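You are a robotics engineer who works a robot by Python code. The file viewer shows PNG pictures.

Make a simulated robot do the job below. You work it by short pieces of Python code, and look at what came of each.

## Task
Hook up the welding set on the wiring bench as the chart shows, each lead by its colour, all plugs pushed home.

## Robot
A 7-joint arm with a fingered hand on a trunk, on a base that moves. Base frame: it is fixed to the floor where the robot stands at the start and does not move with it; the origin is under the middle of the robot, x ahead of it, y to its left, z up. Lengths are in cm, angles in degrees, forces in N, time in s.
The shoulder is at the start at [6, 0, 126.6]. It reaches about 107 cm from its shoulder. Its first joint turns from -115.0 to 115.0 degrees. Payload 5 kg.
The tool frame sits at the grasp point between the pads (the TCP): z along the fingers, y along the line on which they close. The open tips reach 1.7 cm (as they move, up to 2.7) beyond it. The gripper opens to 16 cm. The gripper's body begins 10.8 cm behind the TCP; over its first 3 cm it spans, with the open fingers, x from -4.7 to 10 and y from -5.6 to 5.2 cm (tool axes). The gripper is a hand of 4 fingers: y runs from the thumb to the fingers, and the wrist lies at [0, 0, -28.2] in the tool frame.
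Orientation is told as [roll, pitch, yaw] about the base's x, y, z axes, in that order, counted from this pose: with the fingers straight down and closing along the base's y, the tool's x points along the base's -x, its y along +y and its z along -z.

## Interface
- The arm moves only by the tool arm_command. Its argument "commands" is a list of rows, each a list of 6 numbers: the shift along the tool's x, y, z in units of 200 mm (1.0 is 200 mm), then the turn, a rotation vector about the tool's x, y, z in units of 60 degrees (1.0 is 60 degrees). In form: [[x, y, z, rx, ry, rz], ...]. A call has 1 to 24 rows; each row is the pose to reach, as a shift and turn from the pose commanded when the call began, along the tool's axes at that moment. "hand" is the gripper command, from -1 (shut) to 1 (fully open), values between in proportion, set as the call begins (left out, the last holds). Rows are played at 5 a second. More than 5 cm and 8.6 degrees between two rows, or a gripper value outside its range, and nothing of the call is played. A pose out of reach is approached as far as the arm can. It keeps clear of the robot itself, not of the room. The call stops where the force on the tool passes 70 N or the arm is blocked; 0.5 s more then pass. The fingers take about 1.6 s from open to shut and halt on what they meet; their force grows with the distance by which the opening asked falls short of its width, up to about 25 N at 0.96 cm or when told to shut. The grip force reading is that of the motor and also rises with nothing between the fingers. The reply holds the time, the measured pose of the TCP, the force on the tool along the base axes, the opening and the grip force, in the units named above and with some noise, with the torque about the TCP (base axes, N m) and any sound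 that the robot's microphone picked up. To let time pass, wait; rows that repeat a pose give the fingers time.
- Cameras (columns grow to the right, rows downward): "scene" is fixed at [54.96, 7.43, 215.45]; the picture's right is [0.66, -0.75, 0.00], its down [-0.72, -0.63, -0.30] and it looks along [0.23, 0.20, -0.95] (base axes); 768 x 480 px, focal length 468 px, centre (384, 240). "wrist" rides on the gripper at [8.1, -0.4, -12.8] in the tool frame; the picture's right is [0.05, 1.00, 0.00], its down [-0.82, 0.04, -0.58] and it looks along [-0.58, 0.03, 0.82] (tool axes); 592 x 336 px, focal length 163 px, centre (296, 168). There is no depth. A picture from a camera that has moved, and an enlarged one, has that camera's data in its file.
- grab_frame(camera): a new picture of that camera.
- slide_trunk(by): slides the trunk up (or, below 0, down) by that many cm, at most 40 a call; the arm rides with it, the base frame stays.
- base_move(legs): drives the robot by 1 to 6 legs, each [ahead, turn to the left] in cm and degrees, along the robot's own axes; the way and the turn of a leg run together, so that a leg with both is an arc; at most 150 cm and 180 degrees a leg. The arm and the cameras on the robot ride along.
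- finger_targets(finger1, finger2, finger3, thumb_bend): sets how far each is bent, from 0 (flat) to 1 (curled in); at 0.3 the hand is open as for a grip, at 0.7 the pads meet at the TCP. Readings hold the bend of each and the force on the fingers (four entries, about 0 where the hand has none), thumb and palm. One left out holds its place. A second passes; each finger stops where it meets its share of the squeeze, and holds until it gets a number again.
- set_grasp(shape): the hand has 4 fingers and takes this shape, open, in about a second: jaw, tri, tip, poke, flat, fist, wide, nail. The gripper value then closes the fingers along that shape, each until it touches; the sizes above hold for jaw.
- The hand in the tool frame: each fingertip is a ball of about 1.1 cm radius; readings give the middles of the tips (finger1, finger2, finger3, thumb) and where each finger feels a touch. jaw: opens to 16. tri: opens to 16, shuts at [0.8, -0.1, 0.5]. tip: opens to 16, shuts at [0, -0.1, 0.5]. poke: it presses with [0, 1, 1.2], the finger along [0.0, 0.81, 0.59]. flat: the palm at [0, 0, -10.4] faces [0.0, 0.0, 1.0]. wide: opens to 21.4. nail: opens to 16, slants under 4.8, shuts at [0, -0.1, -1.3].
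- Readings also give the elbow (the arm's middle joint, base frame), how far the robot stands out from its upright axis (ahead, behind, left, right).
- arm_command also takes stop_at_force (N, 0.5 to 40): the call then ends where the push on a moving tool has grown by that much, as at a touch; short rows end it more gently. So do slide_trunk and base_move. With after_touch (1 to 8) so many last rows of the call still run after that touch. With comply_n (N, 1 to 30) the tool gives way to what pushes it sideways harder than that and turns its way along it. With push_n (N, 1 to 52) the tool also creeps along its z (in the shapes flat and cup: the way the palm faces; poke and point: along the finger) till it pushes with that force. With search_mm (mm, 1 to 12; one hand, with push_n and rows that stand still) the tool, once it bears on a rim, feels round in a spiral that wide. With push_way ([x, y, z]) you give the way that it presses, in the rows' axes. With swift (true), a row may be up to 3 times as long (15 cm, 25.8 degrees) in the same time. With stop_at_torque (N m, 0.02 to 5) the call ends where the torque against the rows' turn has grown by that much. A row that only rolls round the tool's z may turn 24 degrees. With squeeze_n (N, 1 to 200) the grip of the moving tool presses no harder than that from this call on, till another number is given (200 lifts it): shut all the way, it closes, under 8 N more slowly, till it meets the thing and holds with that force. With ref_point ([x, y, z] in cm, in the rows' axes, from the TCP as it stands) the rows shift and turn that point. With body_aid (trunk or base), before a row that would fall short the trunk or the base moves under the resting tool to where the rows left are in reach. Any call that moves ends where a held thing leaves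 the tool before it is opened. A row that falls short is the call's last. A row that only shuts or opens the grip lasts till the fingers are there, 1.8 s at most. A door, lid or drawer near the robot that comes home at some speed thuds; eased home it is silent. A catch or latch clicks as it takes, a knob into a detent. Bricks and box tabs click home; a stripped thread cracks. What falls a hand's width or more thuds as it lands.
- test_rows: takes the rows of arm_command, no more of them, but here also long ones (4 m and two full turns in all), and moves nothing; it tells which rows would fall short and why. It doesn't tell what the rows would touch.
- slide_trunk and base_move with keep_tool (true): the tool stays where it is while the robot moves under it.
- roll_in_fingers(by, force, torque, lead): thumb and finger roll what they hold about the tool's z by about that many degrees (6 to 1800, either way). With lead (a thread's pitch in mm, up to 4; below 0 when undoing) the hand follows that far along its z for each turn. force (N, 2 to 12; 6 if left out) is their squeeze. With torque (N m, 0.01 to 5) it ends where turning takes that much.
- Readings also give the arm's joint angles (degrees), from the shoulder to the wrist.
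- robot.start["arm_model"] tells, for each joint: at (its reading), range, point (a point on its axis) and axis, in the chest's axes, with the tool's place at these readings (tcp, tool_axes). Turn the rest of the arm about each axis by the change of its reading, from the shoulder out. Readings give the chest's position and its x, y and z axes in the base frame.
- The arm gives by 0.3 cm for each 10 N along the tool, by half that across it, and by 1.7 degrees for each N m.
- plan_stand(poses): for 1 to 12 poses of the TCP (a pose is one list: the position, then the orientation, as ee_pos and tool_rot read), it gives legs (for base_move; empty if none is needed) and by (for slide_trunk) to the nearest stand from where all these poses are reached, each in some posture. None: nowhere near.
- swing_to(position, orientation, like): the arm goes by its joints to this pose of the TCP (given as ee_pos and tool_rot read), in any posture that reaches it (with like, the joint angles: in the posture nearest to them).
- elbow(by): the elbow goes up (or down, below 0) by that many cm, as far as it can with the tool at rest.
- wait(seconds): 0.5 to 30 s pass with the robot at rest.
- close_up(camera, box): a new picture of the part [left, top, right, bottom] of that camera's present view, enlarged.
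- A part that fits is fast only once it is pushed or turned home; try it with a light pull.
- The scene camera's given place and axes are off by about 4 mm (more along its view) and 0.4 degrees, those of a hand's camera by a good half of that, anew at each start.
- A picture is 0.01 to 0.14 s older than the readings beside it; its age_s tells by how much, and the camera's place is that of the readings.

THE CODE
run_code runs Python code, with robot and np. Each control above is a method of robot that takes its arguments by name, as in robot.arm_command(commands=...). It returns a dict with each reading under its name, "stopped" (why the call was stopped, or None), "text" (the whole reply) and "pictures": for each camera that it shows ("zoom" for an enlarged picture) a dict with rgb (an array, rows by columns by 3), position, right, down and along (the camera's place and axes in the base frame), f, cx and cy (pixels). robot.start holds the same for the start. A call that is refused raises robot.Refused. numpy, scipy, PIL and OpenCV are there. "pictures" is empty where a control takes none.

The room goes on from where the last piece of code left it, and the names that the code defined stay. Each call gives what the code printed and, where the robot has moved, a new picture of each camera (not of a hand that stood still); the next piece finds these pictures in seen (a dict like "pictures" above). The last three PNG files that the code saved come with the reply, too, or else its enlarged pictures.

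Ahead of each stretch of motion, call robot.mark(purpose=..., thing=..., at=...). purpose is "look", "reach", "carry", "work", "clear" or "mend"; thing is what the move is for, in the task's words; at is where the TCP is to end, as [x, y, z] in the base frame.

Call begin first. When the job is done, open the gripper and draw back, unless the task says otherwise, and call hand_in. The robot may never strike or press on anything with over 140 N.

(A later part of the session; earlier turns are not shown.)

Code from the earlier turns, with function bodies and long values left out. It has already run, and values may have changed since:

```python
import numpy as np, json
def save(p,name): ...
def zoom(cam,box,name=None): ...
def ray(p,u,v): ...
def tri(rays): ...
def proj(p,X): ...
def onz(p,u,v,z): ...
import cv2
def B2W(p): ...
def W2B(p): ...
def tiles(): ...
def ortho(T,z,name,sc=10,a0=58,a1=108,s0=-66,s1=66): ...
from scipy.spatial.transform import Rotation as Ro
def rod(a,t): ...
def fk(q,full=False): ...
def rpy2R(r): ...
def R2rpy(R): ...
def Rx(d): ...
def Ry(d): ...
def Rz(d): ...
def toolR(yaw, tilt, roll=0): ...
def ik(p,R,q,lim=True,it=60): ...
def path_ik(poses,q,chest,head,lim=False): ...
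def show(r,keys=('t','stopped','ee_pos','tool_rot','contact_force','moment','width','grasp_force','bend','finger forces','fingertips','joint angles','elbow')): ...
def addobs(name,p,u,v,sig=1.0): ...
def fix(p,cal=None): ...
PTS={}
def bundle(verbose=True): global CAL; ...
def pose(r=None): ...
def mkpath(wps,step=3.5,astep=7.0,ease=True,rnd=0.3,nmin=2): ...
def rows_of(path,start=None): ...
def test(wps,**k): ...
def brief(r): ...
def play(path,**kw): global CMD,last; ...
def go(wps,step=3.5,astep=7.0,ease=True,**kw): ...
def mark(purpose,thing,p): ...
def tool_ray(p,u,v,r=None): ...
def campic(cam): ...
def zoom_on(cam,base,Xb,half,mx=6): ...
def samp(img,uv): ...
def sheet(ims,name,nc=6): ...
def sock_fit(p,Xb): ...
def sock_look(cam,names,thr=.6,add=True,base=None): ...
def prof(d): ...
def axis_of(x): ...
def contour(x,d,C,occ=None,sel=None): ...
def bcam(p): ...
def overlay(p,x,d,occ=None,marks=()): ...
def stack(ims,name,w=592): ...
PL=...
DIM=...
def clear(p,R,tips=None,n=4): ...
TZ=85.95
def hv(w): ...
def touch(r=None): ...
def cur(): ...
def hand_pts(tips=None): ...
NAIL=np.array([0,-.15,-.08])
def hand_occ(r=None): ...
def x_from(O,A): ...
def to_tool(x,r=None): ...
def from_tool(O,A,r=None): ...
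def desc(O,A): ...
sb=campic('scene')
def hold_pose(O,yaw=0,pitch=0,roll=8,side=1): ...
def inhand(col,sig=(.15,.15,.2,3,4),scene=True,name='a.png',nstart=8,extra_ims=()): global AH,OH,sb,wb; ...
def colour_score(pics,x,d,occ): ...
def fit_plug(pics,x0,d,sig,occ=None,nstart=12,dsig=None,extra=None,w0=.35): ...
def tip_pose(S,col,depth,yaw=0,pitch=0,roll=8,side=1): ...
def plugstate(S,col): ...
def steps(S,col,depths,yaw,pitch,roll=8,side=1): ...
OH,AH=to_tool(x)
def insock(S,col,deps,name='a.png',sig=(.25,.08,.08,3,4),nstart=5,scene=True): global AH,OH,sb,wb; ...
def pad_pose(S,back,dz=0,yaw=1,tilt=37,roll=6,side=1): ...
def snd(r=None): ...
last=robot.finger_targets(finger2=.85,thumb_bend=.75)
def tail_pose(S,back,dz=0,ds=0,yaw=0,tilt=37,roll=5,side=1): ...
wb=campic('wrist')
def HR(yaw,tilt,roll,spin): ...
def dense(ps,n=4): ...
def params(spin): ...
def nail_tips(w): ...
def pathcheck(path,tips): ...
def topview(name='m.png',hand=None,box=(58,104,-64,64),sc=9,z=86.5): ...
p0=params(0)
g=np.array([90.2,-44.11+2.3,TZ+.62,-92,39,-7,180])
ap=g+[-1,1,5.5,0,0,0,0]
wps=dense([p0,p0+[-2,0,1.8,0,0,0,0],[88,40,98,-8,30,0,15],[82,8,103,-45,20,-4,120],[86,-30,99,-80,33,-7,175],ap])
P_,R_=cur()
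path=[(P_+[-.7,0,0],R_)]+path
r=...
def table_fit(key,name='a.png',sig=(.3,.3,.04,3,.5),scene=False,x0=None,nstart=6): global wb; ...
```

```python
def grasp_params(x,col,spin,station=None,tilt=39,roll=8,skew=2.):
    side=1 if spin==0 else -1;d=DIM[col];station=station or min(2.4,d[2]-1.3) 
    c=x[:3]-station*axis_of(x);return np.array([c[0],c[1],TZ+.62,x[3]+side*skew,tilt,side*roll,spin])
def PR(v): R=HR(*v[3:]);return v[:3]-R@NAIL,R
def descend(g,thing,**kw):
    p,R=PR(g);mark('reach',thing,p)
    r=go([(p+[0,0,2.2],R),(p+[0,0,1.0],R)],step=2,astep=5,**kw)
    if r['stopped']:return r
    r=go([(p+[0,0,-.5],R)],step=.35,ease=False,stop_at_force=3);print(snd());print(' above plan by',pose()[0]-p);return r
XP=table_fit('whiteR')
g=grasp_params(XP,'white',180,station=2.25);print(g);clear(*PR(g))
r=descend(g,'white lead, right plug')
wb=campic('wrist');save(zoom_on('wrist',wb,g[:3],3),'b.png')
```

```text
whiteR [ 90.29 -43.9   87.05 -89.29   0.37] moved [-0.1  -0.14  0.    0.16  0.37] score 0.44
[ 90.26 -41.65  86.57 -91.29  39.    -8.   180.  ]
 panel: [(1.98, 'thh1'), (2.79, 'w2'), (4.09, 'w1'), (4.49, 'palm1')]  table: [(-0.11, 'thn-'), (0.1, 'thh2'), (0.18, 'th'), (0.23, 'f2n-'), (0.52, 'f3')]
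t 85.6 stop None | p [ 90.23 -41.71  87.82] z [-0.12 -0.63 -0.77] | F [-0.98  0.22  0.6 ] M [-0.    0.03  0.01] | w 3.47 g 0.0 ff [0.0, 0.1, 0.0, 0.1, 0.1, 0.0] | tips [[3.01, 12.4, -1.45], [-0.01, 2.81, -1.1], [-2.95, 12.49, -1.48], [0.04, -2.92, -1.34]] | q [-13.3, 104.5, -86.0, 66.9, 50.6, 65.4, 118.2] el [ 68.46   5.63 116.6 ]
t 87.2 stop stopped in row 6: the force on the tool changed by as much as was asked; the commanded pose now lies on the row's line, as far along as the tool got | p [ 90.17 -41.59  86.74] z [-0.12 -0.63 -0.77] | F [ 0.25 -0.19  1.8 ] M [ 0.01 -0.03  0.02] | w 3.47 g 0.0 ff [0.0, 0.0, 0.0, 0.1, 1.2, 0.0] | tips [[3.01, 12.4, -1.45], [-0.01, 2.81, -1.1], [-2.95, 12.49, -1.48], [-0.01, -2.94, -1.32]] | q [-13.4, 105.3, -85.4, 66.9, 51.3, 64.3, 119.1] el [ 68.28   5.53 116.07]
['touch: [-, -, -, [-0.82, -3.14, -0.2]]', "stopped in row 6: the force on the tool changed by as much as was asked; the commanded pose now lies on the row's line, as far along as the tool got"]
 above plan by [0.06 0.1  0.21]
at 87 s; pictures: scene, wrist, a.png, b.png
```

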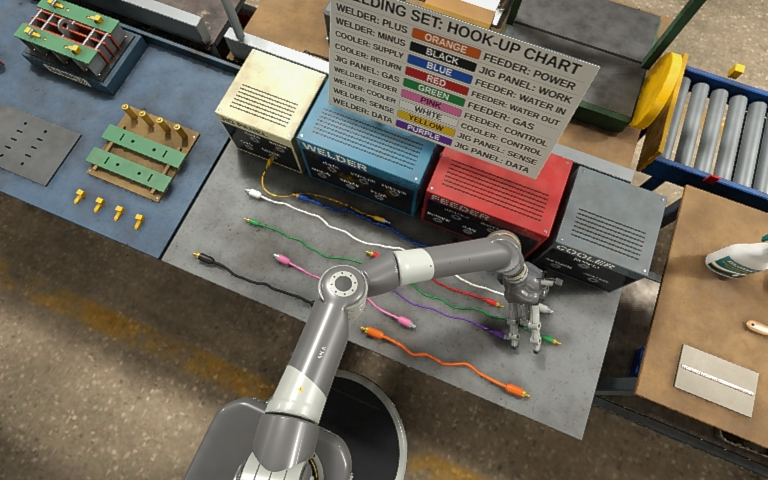

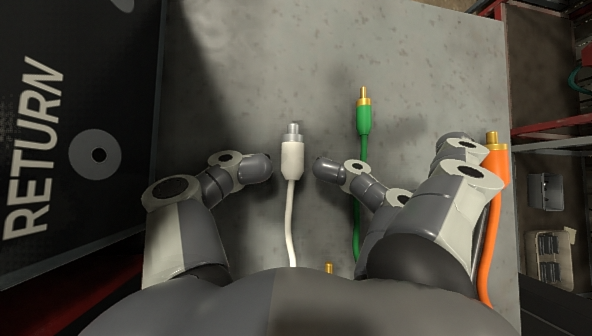

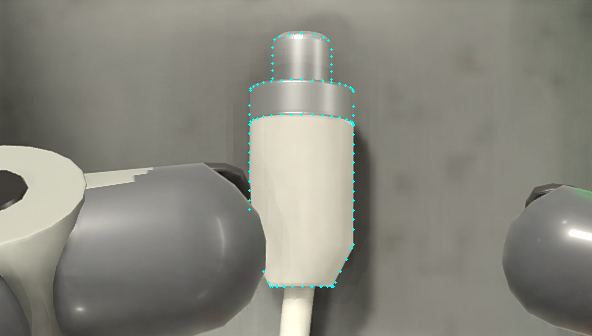

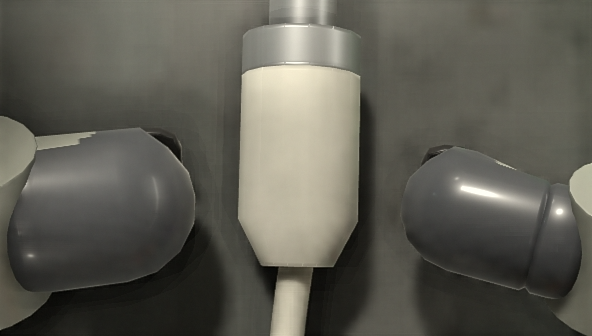

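```python
def close_lift(x,thing,sq=8,lift=(.5,1.2,2,3,3.8)):
    global OH,AH
    OH,AH=to_tool(x);P_,R_=cur();P_=P_+[0,0,-.1]
    r=play([(P_,R_)]*2,hand=-1,squeeze_n=sq);print(snd())
    mark('carry',thing,P_+[0,0,lift[-1]]);P_,R_=cur()
    return play([(P_+[0,0,z],R_) for z in lift])
r=close_lift(XP,'white lead, right plug');print(snd())
x=inhand('white',sig=(.25,.25,.2,4,4))
```

```text
t 88.1 stop None | p [ 90.1  -41.61  86.7 ] z [-0.12 -0.63 -0.77] | F [0.22 0.35 1.9 ] M [-0.04 -0.03  0.02] | w 2.05 g 0.1 ff [0.1, 0.2, 0.0, 0.0, 1.2, 0.0] | tips [[3.01, 12.4, -1.45], [0.02, 1.86, -1.16], [-2.95, 12.49, -1.48], [0.04, -2.39, -1.37]] | q [-13.2, 105.4, -85.6, 66.4, 51.0, 64.8, 119.7] el [ 68.4    5.39 115.91]
['touch: [-, -, -, [-0.83, -2.47, -0.09]]']
t 89.7 stop None | p [ 89.97 -41.61  90.37] z [-0.12 -0.63 -0.77] | F [ 0.76 -0.25  0.2 ] M [-0.01  0.    0.01] | w 1.43 g 3.8 ff [0.0, 2.5, 0.0, 0.1, 2.8, 0.0] | tips [[2.96, 10.93, -0.25], [0.04, 1.64, -1.25], [-3.0, 10.86, -0.16], [-0.03, -2.3, -1.45]] | q [-14.4, 102.0, -85.8, 69.5, 49.2, 65.8, 116.6] el [ 68.48   6.23 118.38]
['touch: [-, [-0.16, 0.66, -1.0], -, [-0.1, -1.19, -1.16]]']
plug [ 90.38 -43.8   90.68 -92.68  -4.36] score 0.26
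 in hand: O [ 1.92 -0.41  1.08] tilt 136.5 skew -0.7 axis at x=0: [ 0.   -0.45 -0.75] station -2.65
at 90 s; pictures: scene, wrist, a.png
```

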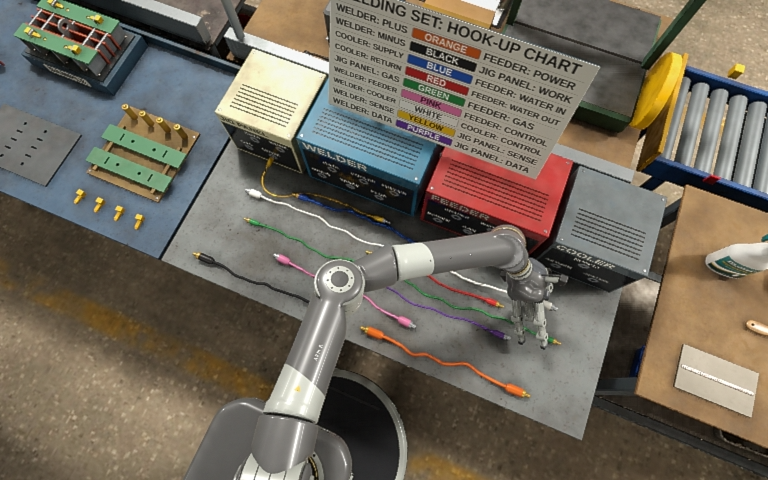

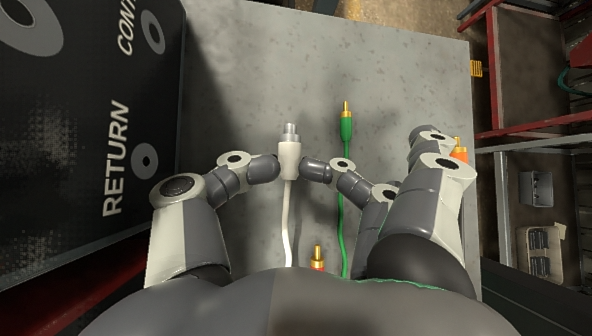

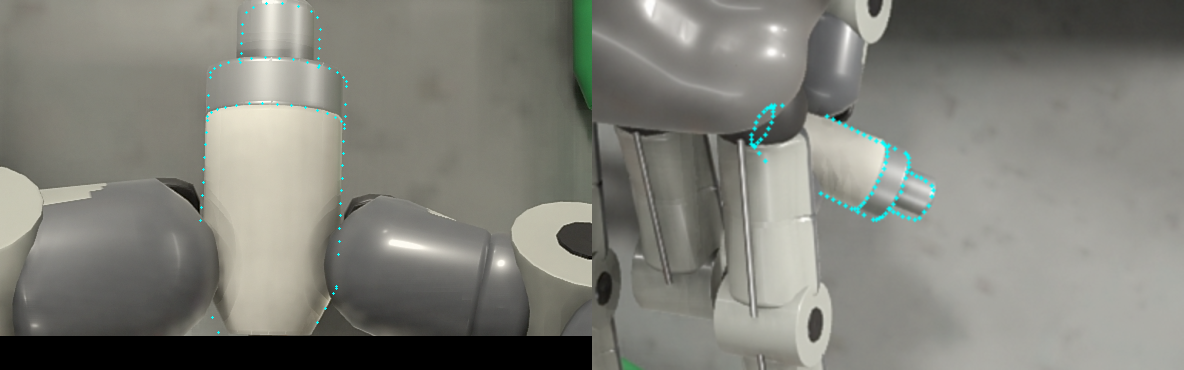

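```python
def desc(O,A):
    t=-O[0]/A[0];print(' in hand: O',O,'tilt %.1f yslope %.1f'%(np.degrees(np.arctan2(A[2],abs(A[0]))),np.degrees(np.arcsin(A[1]))),'axis at x=0:',O+t*A,'station %.2f'%t)
def body_occ():
    P_,R_=pose();return hand_occ()+[(P_+R_@np.array(c),r) for c,r in[([0,0,-13],5.2),([0,-2.5,-12],3.6),([0,2.5,-12],3.6),([0,0,-19],4.5)]]
def inhand(col,sig=(.15,.15,.2,3,4),scene=True,name='a.png',nstart=8):
    global OH,AH,wb,sb
    wb=campic('wrist');x0=from_tool(OH,AH);d=DIM[col];B=AH[0]>0
    pw=zoom_on('wrist',wb,x0[:3]-(d[2]-d[0])/2*axis_of(x0),(d[2]+d[0])/2+.9 if B else 1.3+d[3])
    sb=campic('scene');ps=zoom_on('scene',sb,x0[:3],4);P_,R_=pose();occ=body_occ();ho=hand_occ()
    t=np.array(last['fingertips']);mid=(t[1]+t[3])/2
    def extra(y):
        O,A=R_.T@(y[:3]-P_),R_.T@axis_of(y);k=(mid-O)@A;e=O+k*A-mid;h=e@np.cross(A,[0,1,0])*np.sign(A[0])
        return [e[1]/.2]
    x,d,sc=fit_plug([pw,ps] if scene else [pw],x0,d,sig,occ if scene else ho,nstart=nstart,w0=.2,extra=extra);OH,AH=to_tool(x);print('plug',x,'score %.2f'%sc);desc(OH,AH)
    u,v=np.clip(proj(bcam(ps),x[:3]).astype(int),[192,120],[576,360])
    stack([overlay(pw,x,d,ho),cv2.resize(overlay(ps,x,d,occ)[v-120:v+120,u-192:u+192],None,fx=2,fy=2)],name);return x
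def SK(n): return W2B(PTS[n])
S=SK('C ctl');print(S)
w1=hold_pose([90.5,-49,92],-55,-1,8,-1);w2=tip_pose(S,'white',-3.2,-2,0,8,-1)
path=mkpath([w1,w2],2.2,6.5);pathcheck(path,[[3,8,1.2],[0,1.6,-1.2],[-3,8,1.2],[0,-2.3,-1.4]])
mark('carry','white lead, right plug',w2[0])
r=play(path,hand=-1,squeeze_n=200);print(snd())
last=robot.finger_targets(finger1=0,finger3=0);brief(last)
x=inhand('white');sock_look('wrist',['C ctl','C ret'],base=wb);bundle(False);S=SK('C ctl');print(S);plugstate(S,'white')
```

```text
[101.88 -51.66  90.98]
 rows 16 | panel 2.30 (f1,row 15) | table 1.66 (f3,row 15)
t 93.5 stop None | p [ 95.8  -52.14  90.55] z [ 0.68 -0.12 -0.72] | F [-0.35  0.85 -0.1 ] M [ 0.02  0.02 -0.03] | w 1.06 g 10.9 ff [0.0, 11.1, 0.1, 0.0, 11.3, 0.0] | tips [[3.02, 9.33, 0.47], [0.0, 1.55, -1.12], [-3.01, 9.15, 0.49], [0.09, -2.12, -1.37]] | q [13.0, 96.3, -75.6, 68.5, 114.3, 78.9, -33.0] el [ 67.36 -11.63 121.65]
['touch: [-, [0.01, 0.66, -0.58], -, [-0.03, -1.22, -0.81]]']
t 94.6 stop None | p [ 95.79 -52.14  90.54] z [ 0.68 -0.12 -0.72] | F [-0.09 -0.6  -0.1 ] M [ 0.01  0.01 -0.04] | w 13.3 g 11.4 ff [0.1, 11.1, 0.0, 0.0, 11.2, 0.0] | tips [[3.02, 12.35, -1.32], [0.0, 1.55, -1.12], [-2.9, 12.27, -1.34], [0.09, -2.12, -1.37]] | q [13.0, 96.3, -75.6, 68.5, 114.4, 78.9, -32.9] el [ 67.36 -11.63 121.65]
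plug [ 97.94 -51.77  91.18   0.52   7.98] score 0.43
 in hand: O [ 2.04 -0.33  0.96] tilt 35.1 yslope -0.6 axis at x=0: [ 0.   -0.3  -0.47] station -2.49
wrist C ctl d [ 0.07 -0.14] R 1.426 inl 1.00 ok
wrist C ret d [ 0.11 -0.17] R 1.434 inl 1.00 ok
rms 0.35 {'scene': array([-0.09,  0.17, -0.33, -0.12, -0.03,  0.17]), 'wrist': array([ 0.3 , -0.19, -0.12, -0.31, -0.04,  0.01])} []
[101.84 -51.63  90.96]
 tip-socket [-2.86 -0.13  0.37] yaw,pitch [0.52 7.98]
at 95 s; pictures: scene, wrist, a.png
```

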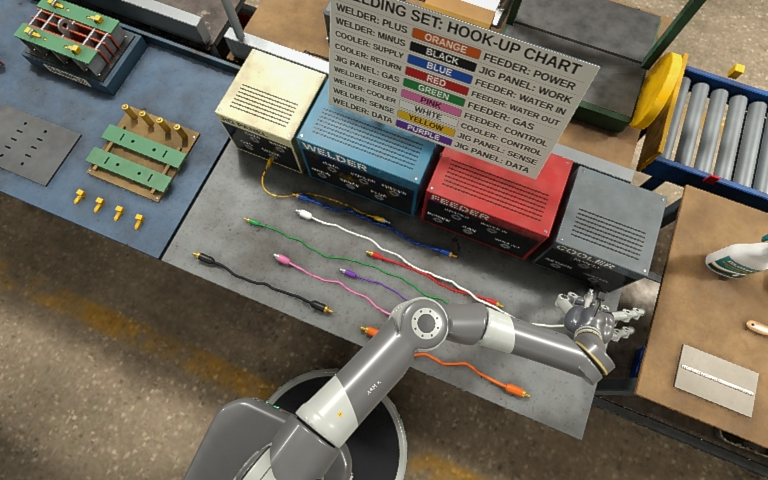

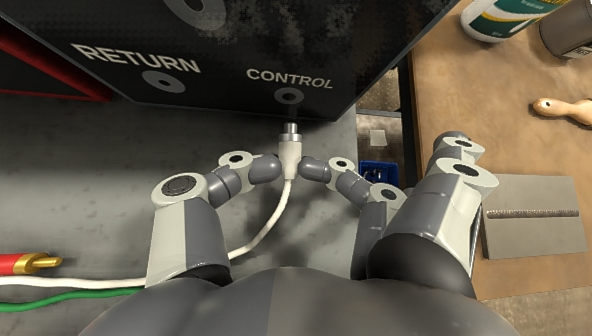

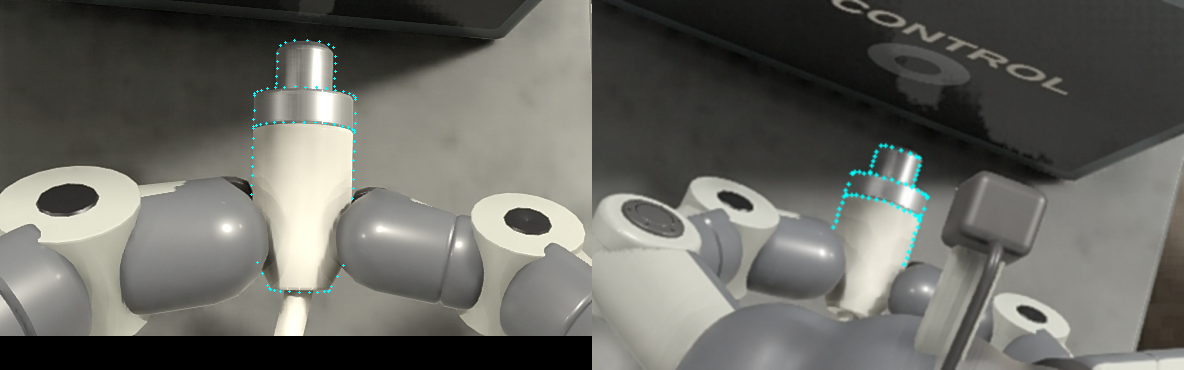

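```python
w=tip_pose(S,'white',-.6,-3,0,8,-1);w2=tip_pose(S,'white',1.05,-3,0,8,-1);clear(*w2,tips=[[3,12.6,-1.65],[0,1.55,-1.12],[-3,12.6,-1.65],[0,-2.1,-1.37]])
mark('work','white lead, right plug',w2[0])
r=go([w],step=.9,astep=3);plugstate(S,'white')
x=inhand('white',sig=(.15,.15,.2,2,4));sock_look('wrist',['C ctl','C ret'],base=wb);bundle(False);S=SK('C ctl');print(S);plugstate(S,'white')
```

```text
panel: [(-0.13, 'camR'), (0.15, 'camL'), (0.26, 'f1'), (0.9, 'f12')]  table: [(4.14, 'thn-'), (4.2, 'f2n-'), (4.38, 'thh2'), (4.44, 'th'), (4.74, 'f2')]
t 96.0 stop None | p [ 97.83 -51.73  90.73] z [ 0.57 -0.15 -0.81] | F [0.09 0.6  0.3 ] M [ 0.01 -0.   -0.04] | w 13.51 g 11.1 ff [0.1, 10.8, 0.0, 0.1, 11.1, 0.0] | tips [[3.02, 12.53, -1.59], [0.0, 1.55, -1.12], [-2.97, 12.35, -1.33], [0.09, -2.12, -1.37]] | q [12.7, 96.0, -79.1, 61.2, 104.9, 73.6, -16.9] el [ 67.95 -11.59 121.79]
 tip-socket [-0.72  0.1   0.13] yaw,pitch [-2.69  0.32]
plug [100.22 -51.54  90.93  -2.22   1.76] score 0.45
 in hand: O [ 2.08 -0.3   1.18] tilt 33.6 yslope -0.9 axis at x=0: [ 0.   -0.26 -0.2 ] station -2.50
wrist C ctl d [-0.01 -0.06] R 1.424 inl 0.90 ok
wrist C ret d [ 0.02 -0.04] R 1.434 inl 0.99 ok
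rms 0.34 {'scene': array([-0.09,  0.17, -0.34, -0.12, -0.03,  0.17]), 'wrist': array([ 0.3 , -0.19, -0.12, -0.31, -0.04,  0.01])} []
[101.83 -51.63  90.96]
 tip-socket [-0.56  0.05  0.01] yaw,pitch [-2.22  1.76]
at 96 s; pictures: scene, wrist, a.png
```

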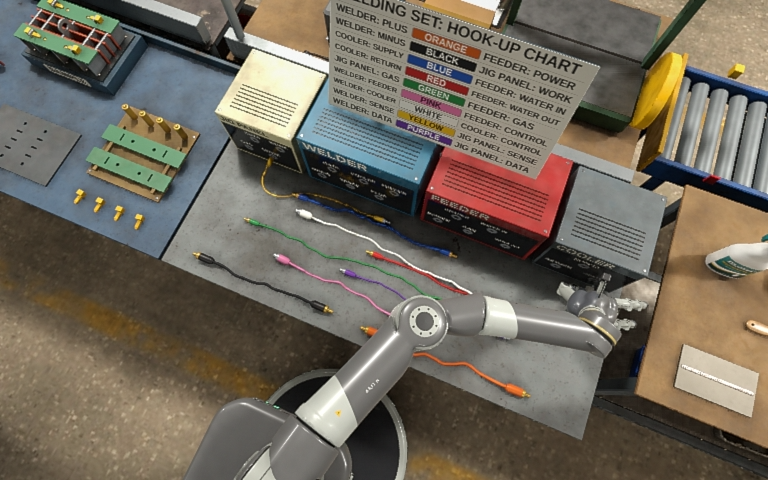

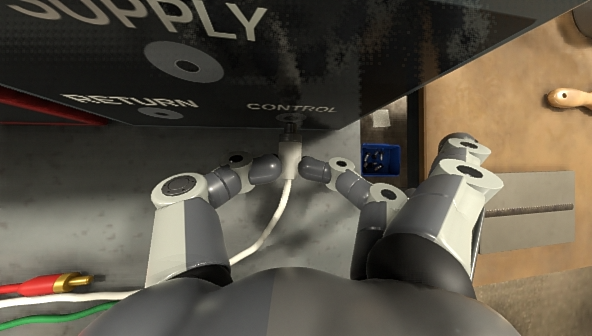

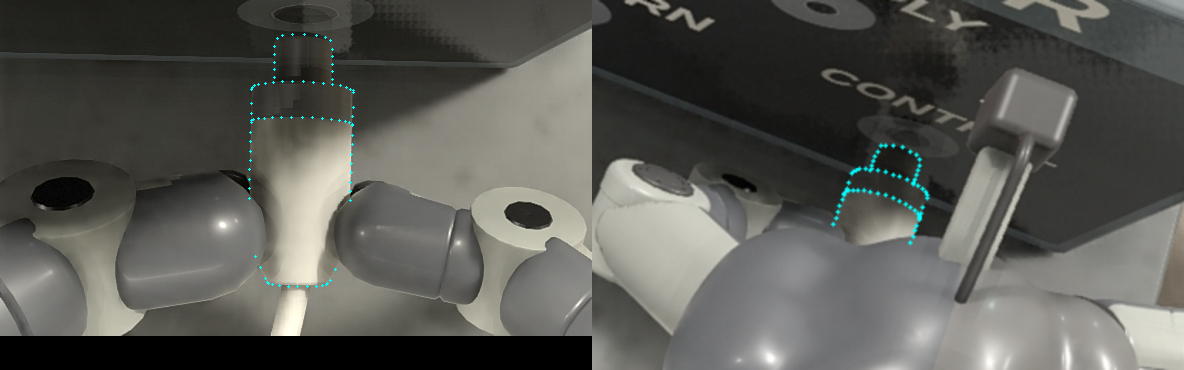

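```python
r=play(steps(S,'white',[-.4,-.25,-.1,.05,.2,.35,.5,.65,.8,.95,1.1,1.25,1.4],-2.5,.5,8,-1),stop_at_force=6);print(snd());t=plugstate(S,'white')
x=inhand('white',sig=(.2,.1,.15,2,4),nstart=6);plugstate(S,'white')
```

```text
t 98.8 stop stopped in row 11: the force on the tool changed by as much as was asked; the commanded pose now lies on the row's line, as far along as the tool got | p [ 98.88 -51.69  90.64] z [ 0.55 -0.15 -0.82] | F [-0.6   0.09  0.8 ] M [-0.   -0.04 -0.02] | w 13.52 g 10.4 ff [0.0, 10.4, 0.1, 0.0, 10.6, 0.0] | tips [[3.02, 12.53, -1.59], [0.0, 1.55, -1.12], [-2.97, 12.35, -1.33], [0.06, -2.16, -1.35]] | q [14.1, 96.0, -79.7, 57.0, 102.4, 72.5, -12.2] el [ 67.41 -12.28 121.74]
['touch: [-, [0.09, 0.67, -0.64], -, [0.02, -1.41, -0.42]]', "stopped in row 11: the force on the tool changed by as much as was asked; the commanded pose now lies on the row's line, as far along as the tool got"]
 tip-socket [ 0.49  0.05 -0.16] yaw,pitch [-2.73  0.52]
plug [101.26 -51.41  90.85  -1.47   1.53] score 0.36
 in hand: O [ 2.11 -0.4   1.11] tilt 32.4 yslope -2.0 axis at x=0: [ 0.   -0.32 -0.23] station -2.50
 tip-socket [ 0.48  0.19 -0.08] yaw,pitch [-1.47  1.53]
at 99 s; pictures: scene, wrist, a.png
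```

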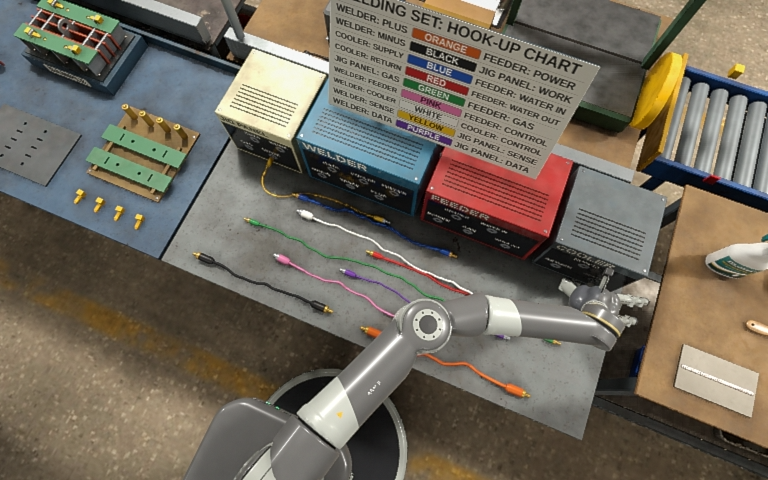

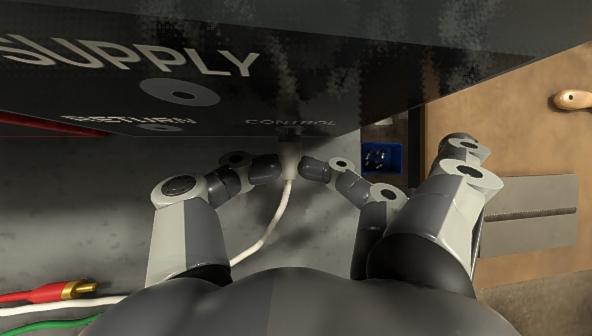

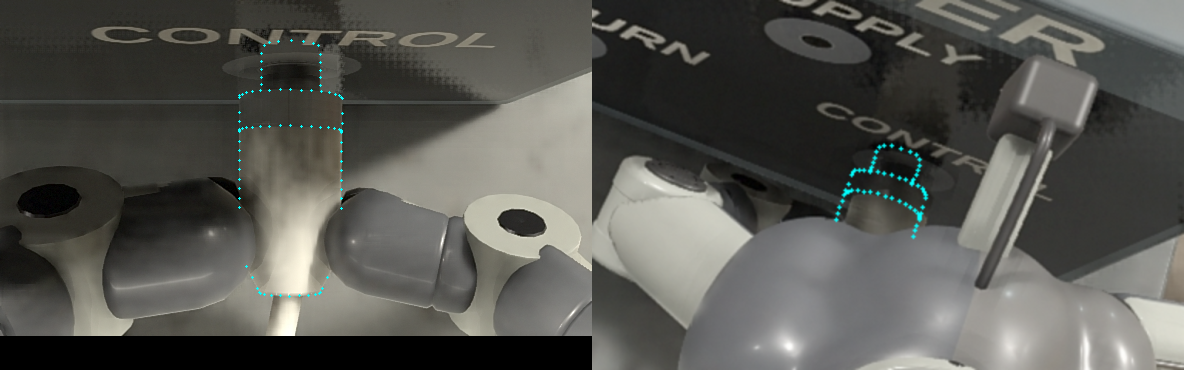

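```python
P_,R_=cur()
r=play([(P_+[a,0,.05],R_) for a in(.3,.6,.8,1.0,1.2,1.35,1.35,1.35)],stop_at_force=26);print(snd())
x=insock(S,'white',[.5,1.05],sig=(.15,.08,.1,2,3),nstart=5)
```

```text
t 100.5 stop None | p [100.07 -51.71  90.76] z [ 0.55 -0.15 -0.82] | F [-6.07  0.43 -0.1 ] M [ 0.01 -0.03  0.01] | w 13.52 g 9.8 ff [0.0, 10.0, 0.1, 0.0, 10.6, 0.0] | tips [[3.02, 12.53, -1.59], [0.0, 1.55, -1.12], [-2.97, 12.35, -1.33], [-0.01, -2.16, -1.4]] | q [15.2, 96.1, -80.0, 53.4, 101.5, 71.1, -9.2] el [ 66.67 -12.97 121.64]
['mean force: [-5.45, -1.08, 0.37]', 'touch: [-, [-0.14, 0.66, -0.33], -, [-0.14, -1.28, -0.27]]']
gap 0.50 score 0.38 [(np.float64(0.5), np.float64(0.38)), (np.float64(-0.11), np.float64(0.33))]
 tip-socket [0.55 0.02 0.1 ] yaw,pitch [-0.25  5.65]
 in hand: O [ 1.16 -0.16  0.52] tilt 28.1 yslope -2.7 axis at x=0: [ 0.   -0.09 -0.1 ] station -1.32
at 101 s; pictures: scene, wrist, a.png
```

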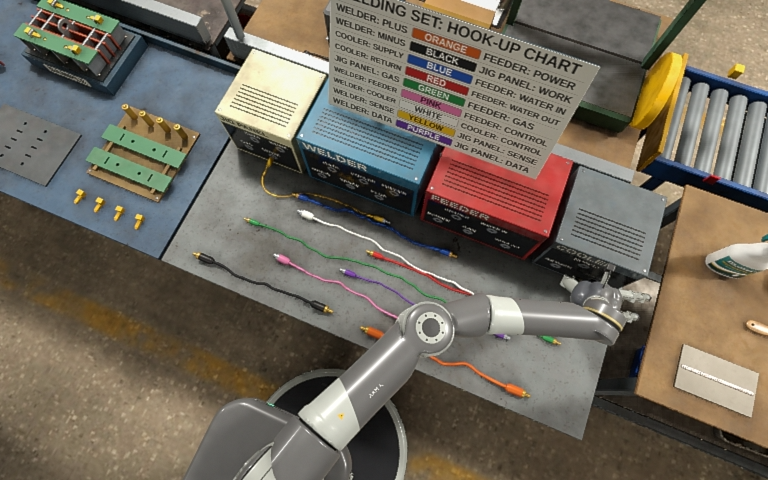

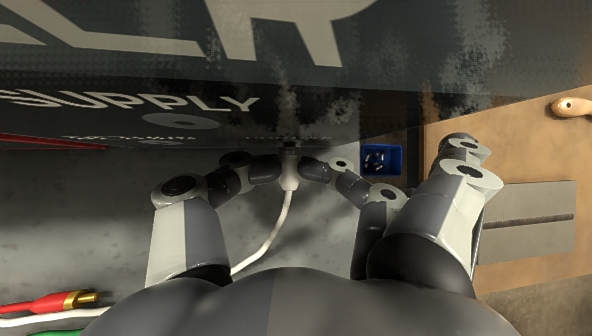

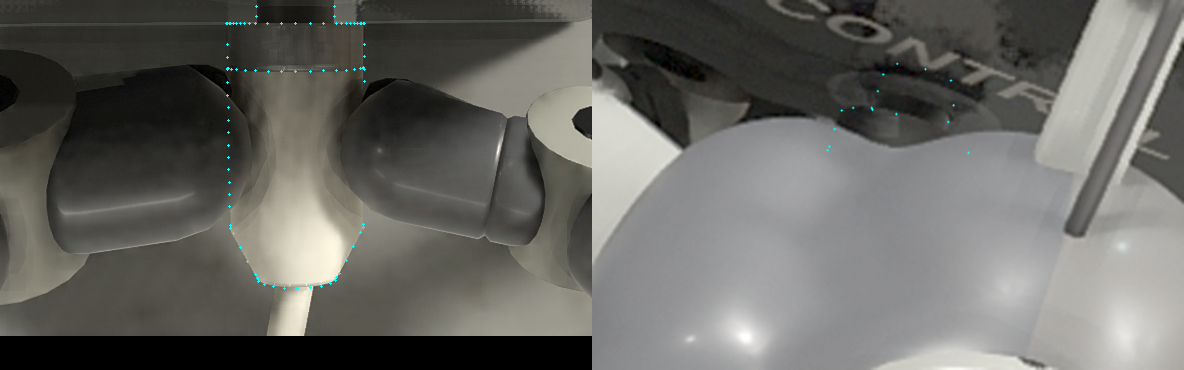

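```python
P_,R_=pose()
mark('work','white lead, right plug',P_+[-1.2,0,-.3])
r=play([(P_+[-a,0,-z],R_) for a,z in((.1,0),(.2,0),(.35,.05),(.6,.15),(.85,.25),(1.1,.3),(1.2,.3),(1.2,.3))],hand=-1,squeeze_n=1.5);print(snd())
x=insock(S,'white',[0,.5],sig=(.25,.08,.1,2,4),nstart=5)
```

```text
t 102.2 stop None | p [ 99.13 -51.61  90.52] z [ 0.55 -0.15 -0.82] | F [ 2.56 -0.22  2.6 ] M [0.03 0.04 0.01] | w 1.14 g 1.7 ff [0.1, 3.1, 0.0, 0.0, 2.4, 0.0] | tips [[3.03, 11.59, -0.61], [-0.02, 1.65, -1.1], [-2.95, 12.04, -1.06], [-0.01, -2.16, -1.4]] | q [14.2, 95.8, -79.1, 56.5, 101.9, 71.9, -11.9] el [ 67.47 -12.18 121.79]
['touch: [-, [-0.09, 0.81, -0.65], -, [-0.32, -1.06, -0.57]]']
gap 0.52 score 0.35 [(np.float64(1.14), np.float64(0.25)), (np.float64(0.52), np.float64(0.35))]
 tip-socket [0.52 0.12 0.27] yaw,pitch [-0.9   7.87]
 in hand: O [ 2.14 -0.17  0.73] tilt 26.0 yslope -1.6 axis at x=0: [ 0.   -0.1  -0.31] station -2.38
at 102 s; pictures: scene, wrist, a.png
```

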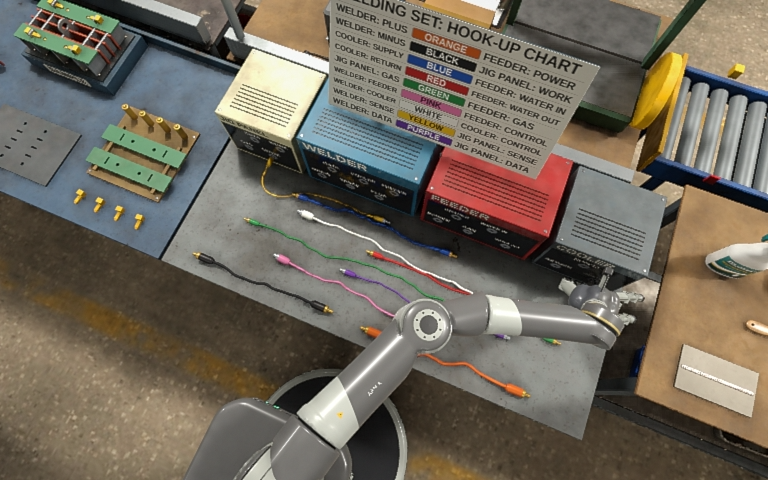

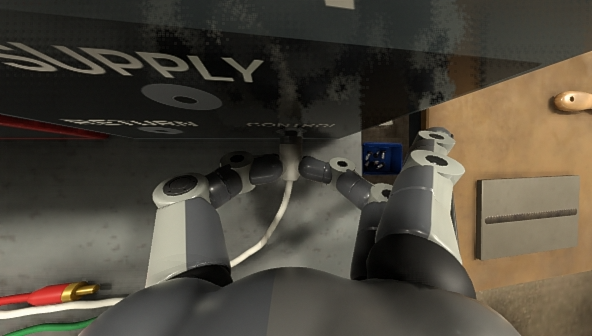

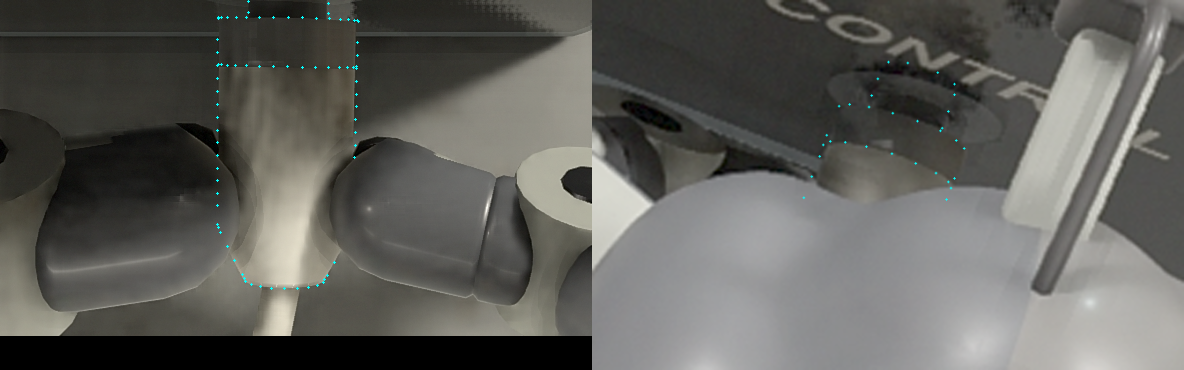

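```python
def tail_push(S,col,side,thing,force=26,tilt=37,roll=5,yaw=1.,dz=-.15,ds=0.,gap=.57,n=8):
    d=DIM[col];w=tail_pose(S,gap+d[2]+1.55,dz,ds,yaw,tilt,roll,side);P_,R_=pose()
    mark('work',thing,w[0]+[.9,0,0]);dv=w[0]-P_;rv=Ro.from_matrix(w[1]@R_.T).as_rotvec()
    path=[(P_+dv*np.array([a,b,b]),Ro.from_rotvec(rv*a).as_matrix()@R_) for a,b in((.05,0),(.35,.15),(.7,.55),(.95,.9),(1,1))]
    r=play(path,hand=hv(2*d[3]+.7),squeeze_n=200);e=w[0]-pose()[0];print(' off by',e)
    P_,R_=cur();e[0]=0
    if np.linalg.norm(e)<.2:e*=0
    r=play([(P_+e*.7,R_)]*n,hand=-1,push_n=force,push_way=list(R_.T@[1,0,0]));print(snd());return r
r=tail_push(S,'white',-1,'white lead, right plug')
x=insock(S,'white',[.5,1.05],sig=(.15,.08,.1,2,3),nstart=4)
```

```text
t 103.7 stop None | p [ 96.45 -52.07  89.64] z [ 0.6  -0.08 -0.8 ] | F [ 0.03  0.41 -0.1 ] M [ 0.04 -0.03  0.  ] | w 2.76 g 0.1 ff [0.1, 0.0, 0.1, 0.0, 0.0, 0.0] | tips [[3.01, 12.0, -1.02], [0.06, 2.38, -1.18], [-2.94, 12.31, -1.31], [0.01, -2.68, -1.3]] | q [16.1, 95.5, -76.6, 60.1, 104.0, 78.3, -22.5] el [ 66.88 -14.02 121.78]
 off by [0.03 0.21 0.16]
t 105.8 stop None | p [ 96.97 -52.19  89.81] z [ 0.59 -0.08 -0.8 ] | F [-15.15   1.64   0.  ] M [ 0.01 -0.15  0.05] | w 0.0 g 24.8 ff [0.1, 0.1, 0.0, 0.0, 1.2, 0.0] | tips [[2.98, 11.38, -0.61], [0.04, 0.66, -1.19], [-3.01, 11.22, -0.54], [0.0, -1.4, -1.41]] | q [16.7, 95.5, -76.6, 58.1, 103.4, 77.0, -20.6] el [ 66.91 -13.84 121.96]
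['mean force: [-4.98, -1.3, -0.55]', 'touch: [-, -, -, [0.7, -0.72, -0.22]]']
gap 0.54 score 0.34 [(np.float64(0.54), np.float64(0.34)), (np.float64(0.2), np.float64(0.26))]
 tip-socket [0.5  0.15 0.41] yaw,pitch [2.88 3.13]
 in hand: O [ 4.39 -0.6   1.3 ] tilt 33.0 yslope -3.6 axis at x=0: [ 0.   -0.27 -1.55] station -5.24
at 106 s; pictures: scene, wrist, a.png
```

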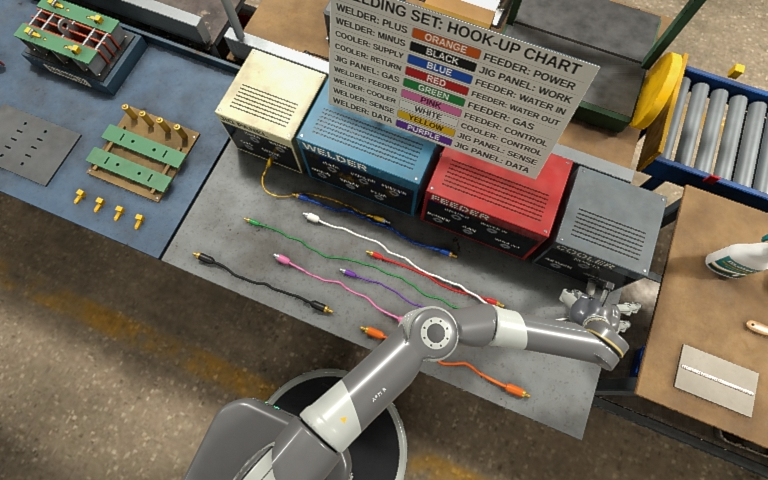

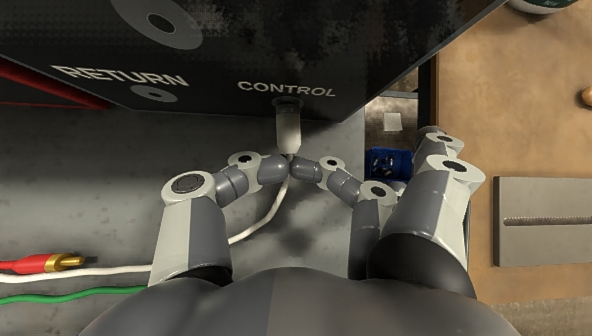

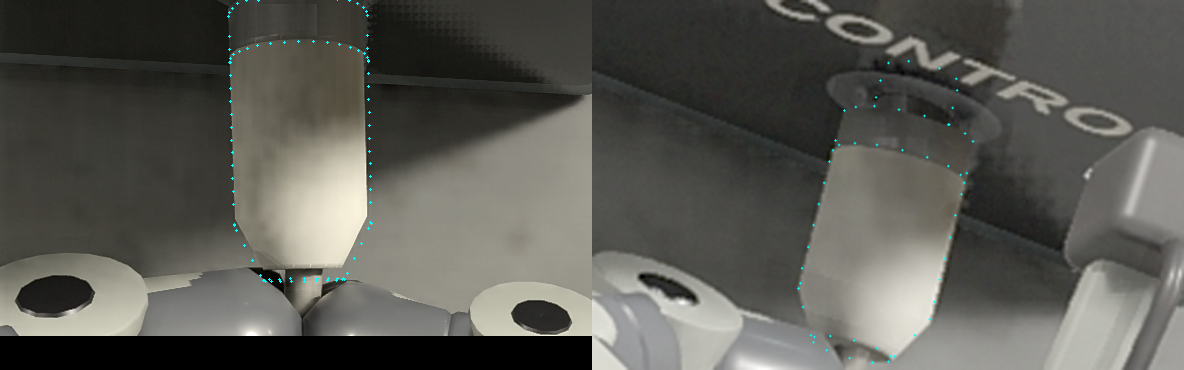

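```python
P_,R_=cur()
r=play([(P_,R_)]*7,push_n=28,push_way=list(R_.T@[1,0,0]));print(snd())
x=insock(S,'white',[.5,1.05],sig=(.15,.08,.1,2,3),nstart=4)
```

```text
t 107.4 stop None | p [ 97.14 -52.25  89.85] z [ 0.59 -0.08 -0.8 ] | F [-29.45   5.53  -0.4 ] M [-0.01 -0.13  0.17] | w 0.0 g 24.6 ff [0.0, 0.0, 0.0, 0.0, 16.1, 0.0] | tips [[3.02, 9.44, 0.47], [0.04, 0.66, -1.19], [-3.09, 10.24, 0.27], [0.0, -1.4, -1.41]] | q [17.2, 95.5, -76.5, 56.8, 103.1, 76.3, -19.6] el [ 66.78 -14.42 121.74]
['mean force: [-24.13, -3.71, -0.08]', 'touch: [-, -, -, [0.68, -0.85, -0.21]]', 'heard: snap']
gap 0.17 score 0.39 [(np.float64(0.29), np.float64(0.38)), (np.float64(0.17), np.float64(0.39))]
 tip-socket [0.88 0.09 0.24] yaw,pitch [3.23 2.85]
 in hand: O [ 4.43 -0.61  1.59] tilt 33.2 yslope -3.9 axis at x=0: [ 0.   -0.24 -1.32] station -5.31
at 107 s; pictures: scene, wrist, a.png
```

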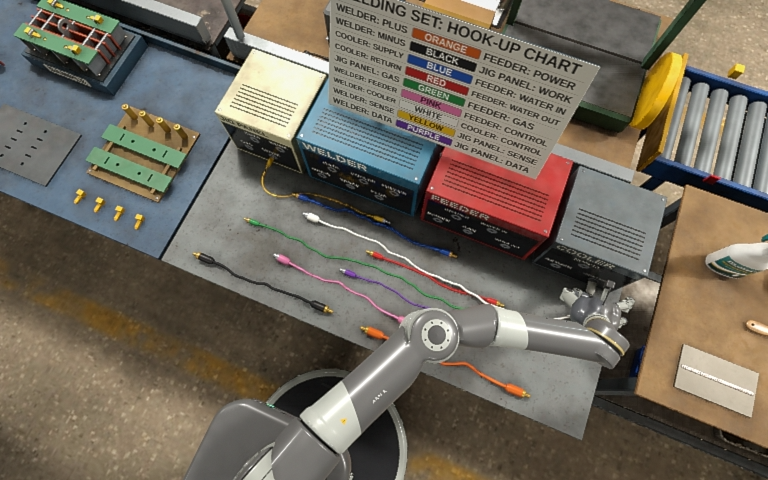

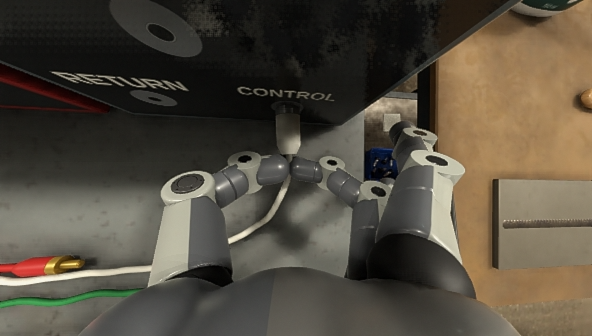

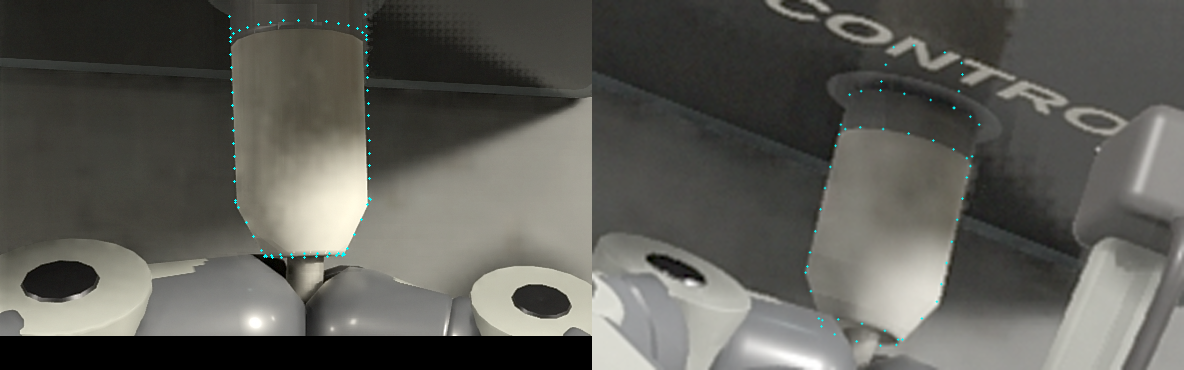

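```python
def leave_to(spin,way,thing0,thing1,w_open,step=4.0,astep=7.8,ncl=None,dry=False):
    p0=params(spin);wps=dense([p0,p0+[-2,0,1.8,0,0,0,0]]+way);path=mkpath(wps,step,astep);P_,R_=cur();path=[(P_+[-.7,0,0],R_)]+path
    pathcheck(path[2:],nail_tips(w_open))
    if dry:test(wps,step=step,astep=astep);return
    if len(path)>24:
        k=len(path)-24 if len(path)-24>=8 else 8
        mark('clear',thing0,path[k-1][0]);r=play(path[:k],hand=hv(w_open));path=path[k:]
        if r['stopped']:return r
    else:
        mark('clear',thing0,path[3][0]);r=play(path[:4],hand=hv(w_open));path=path[4:]
        if r['stopped']:return r
    mark('reach',thing1,path[-1][0]);return play(path)
way=[[90,-47,96,-30,35,-6,180],[86.5,-29,93,-90,39,-8,180]]
leave_to(180,way,'','',2.8,dry=True)
r=leave_to(180,way,'white lead, right plug','red lead, right plug',2.8)
XP=table_fit('redR',sig=(.6,.5,.04,6,.5),nstart=10)
topview('b.png',box=(70,104,-62,20),sc=13)
```

```text
rows 13 | panel 5.10 (camR,row 0) | table 6.12 (thn-,row 0)
14 rows: every row is in reach
fingertips at the last pose, as now bent (base frame): [[83.8, -5.3, 95.8], [90.9, 0.7, 94.1], [81.0, -1.1, 92.3], [92.9, 1.5, 93.9]]
 rows 13 | panel 5.10 (camR,row 0) | table 6.12 (thn-,row 0)
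t 108.7 stop None | p [ 93.7  -49.25  94.04] z [ 0.55 -0.23 -0.8 ] | F [0.63 0.   0.  ] M [-0.02  0.02  0.  ] | w 2.88 g 0.0 ff [0.0, 0.1, 0.0, 0.0, 0.0, 0.0] | tips [[2.97, 12.5, -1.52], [-0.05, 2.52, -1.26], [-3.0, 12.45, -1.49], [-0.02, -2.69, -1.39]] | q [2.9, 90.5, -77.3, 80.1, 103.7, 73.4, -12.3] el [ 69.6   -5.1  125.14]
t 111.3 stop None | p [ 86.2  -29.03  92.87] z [-0.11 -0.63 -0.77] | F [0.22 0.66 0.3 ] M [0.03 0.04 0.02] | w 2.88 g 0.1 ff [0.1, 0.0, 0.0, 0.1, 0.1, 0.1] | tips [[2.97, 12.5, -1.52], [-0.05, 2.52, -1.26], [-3.0, 12.45, -1.49], [-0.04, -2.66, -1.4]] | q [-35.1, 103.8, -87.2, 90.3, 53.6, 70.9, 110.6] el [ 63.95  18.97 117.51]
redR [ 86.66 -30.7   86.77 -88.23  -0.04] moved [ 0.16  0.21 -0.03  1.42 -0.04] score 0.61
at 111 s; pictures: scene, wrist, a.png, b.png
```

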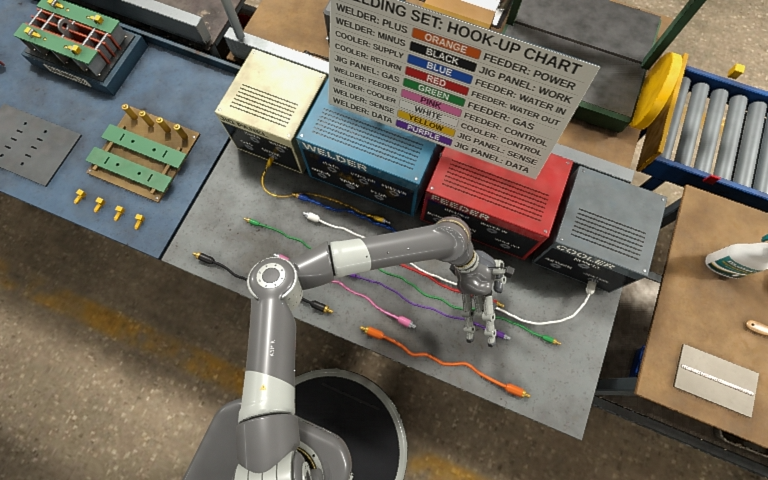

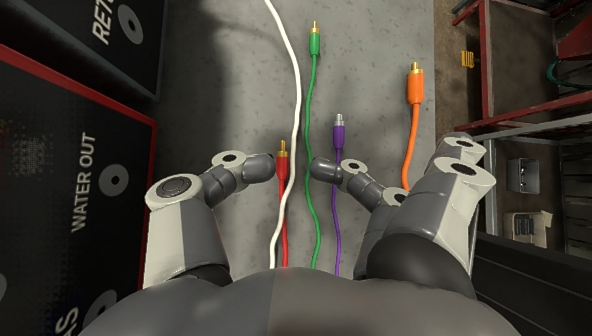

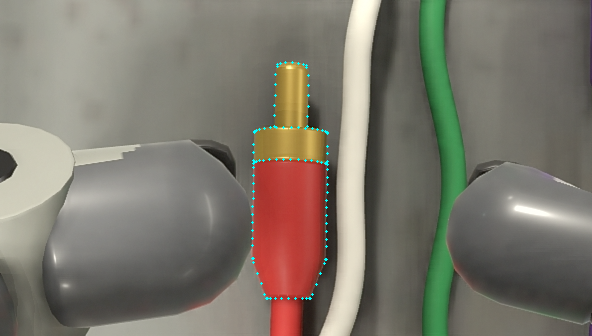

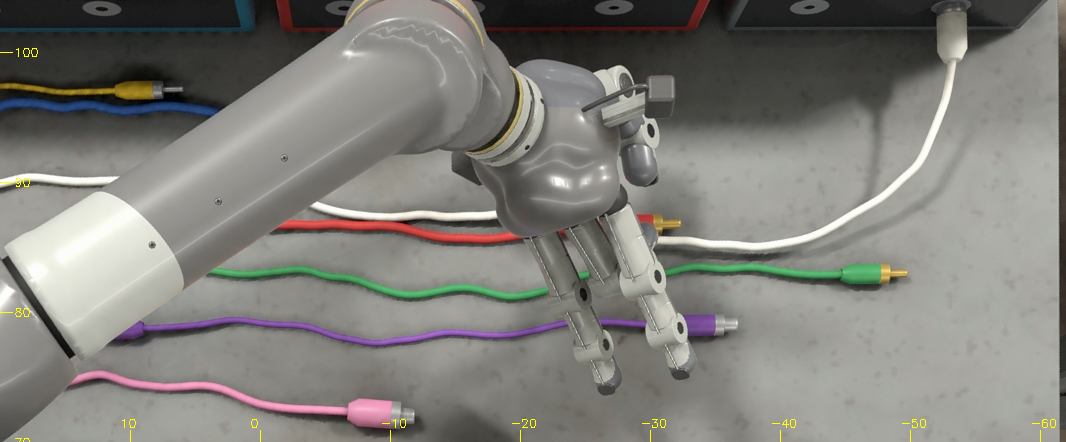

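```python
g=grasp_params(XP,'red',180,station=2.2,skew=0);print(g);clear(*PR(g))
p,R=PR(g);mark('reach','red lead, right plug',p)
r=go([(p+[0,0,3],R),(p+[0,0,1.9],R)],step=1.6,astep=5,hand=hv(1.45))
XP=table_fit('redR',sig=(.2,.2,.04,2,.5),nstart=3)
O,A=to_tool(XP);desc(O,A);print(last['fingertips'])
g=grasp_params(XP,'red',180,station=2.2,skew=0);p,R=PR(g);print(p-pose()[0])
```

```text
[ 86.59 -28.5   86.57 -88.23  39.    -8.   180.  ]
 panel: [(6.11, 'thh1'), (7.37, 'w2'), (8.34, 'palm1'), (8.37, 'w1')]  table: [(-0.08, 'thn-'), (0.13, 'thh2'), (0.21, 'th'), (0.28, 'f2n-'), (0.49, 'f3')]
t 112.7 stop None | p [ 86.29 -28.77  88.41] z [-0.1  -0.63 -0.77] | F [ 0.22 -0.6   0.1 ] M [0.01 0.01 0.01] | w 1.34 g 0.1 ff [0.0, 0.0, 0.0, 0.0, 0.0, 0.0] | tips [[2.99, 12.4, -1.43], [-0.06, 1.58, -1.24], [-2.99, 12.32, -1.44], [-0.02, -1.99, -1.39]] | q [-35.4, 107.9, -85.6, 88.4, 57.5, 69.0, 112.4] el [ 63.32  18.56 114.66]
redR [ 86.65 -30.67  86.77 -88.11  -0.02] moved [-0.01  0.03 -0.03  0.12 -0.02] score 0.62
 in hand: O [ 0.5  -0.54  2.42] tilt 38.7 yslope -0.5 axis at x=0: [ 0.   -0.54  2.02] station -0.64
[[2.99, 12.4, -1.43], [-0.06, 1.58, -1.24], [-2.99, 12.32, -1.44], [-0.02, -1.99, -1.39]]
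[ 0.13  0.24 -1.88]
at 113 s; pictures: scene, wrist, a.png
```

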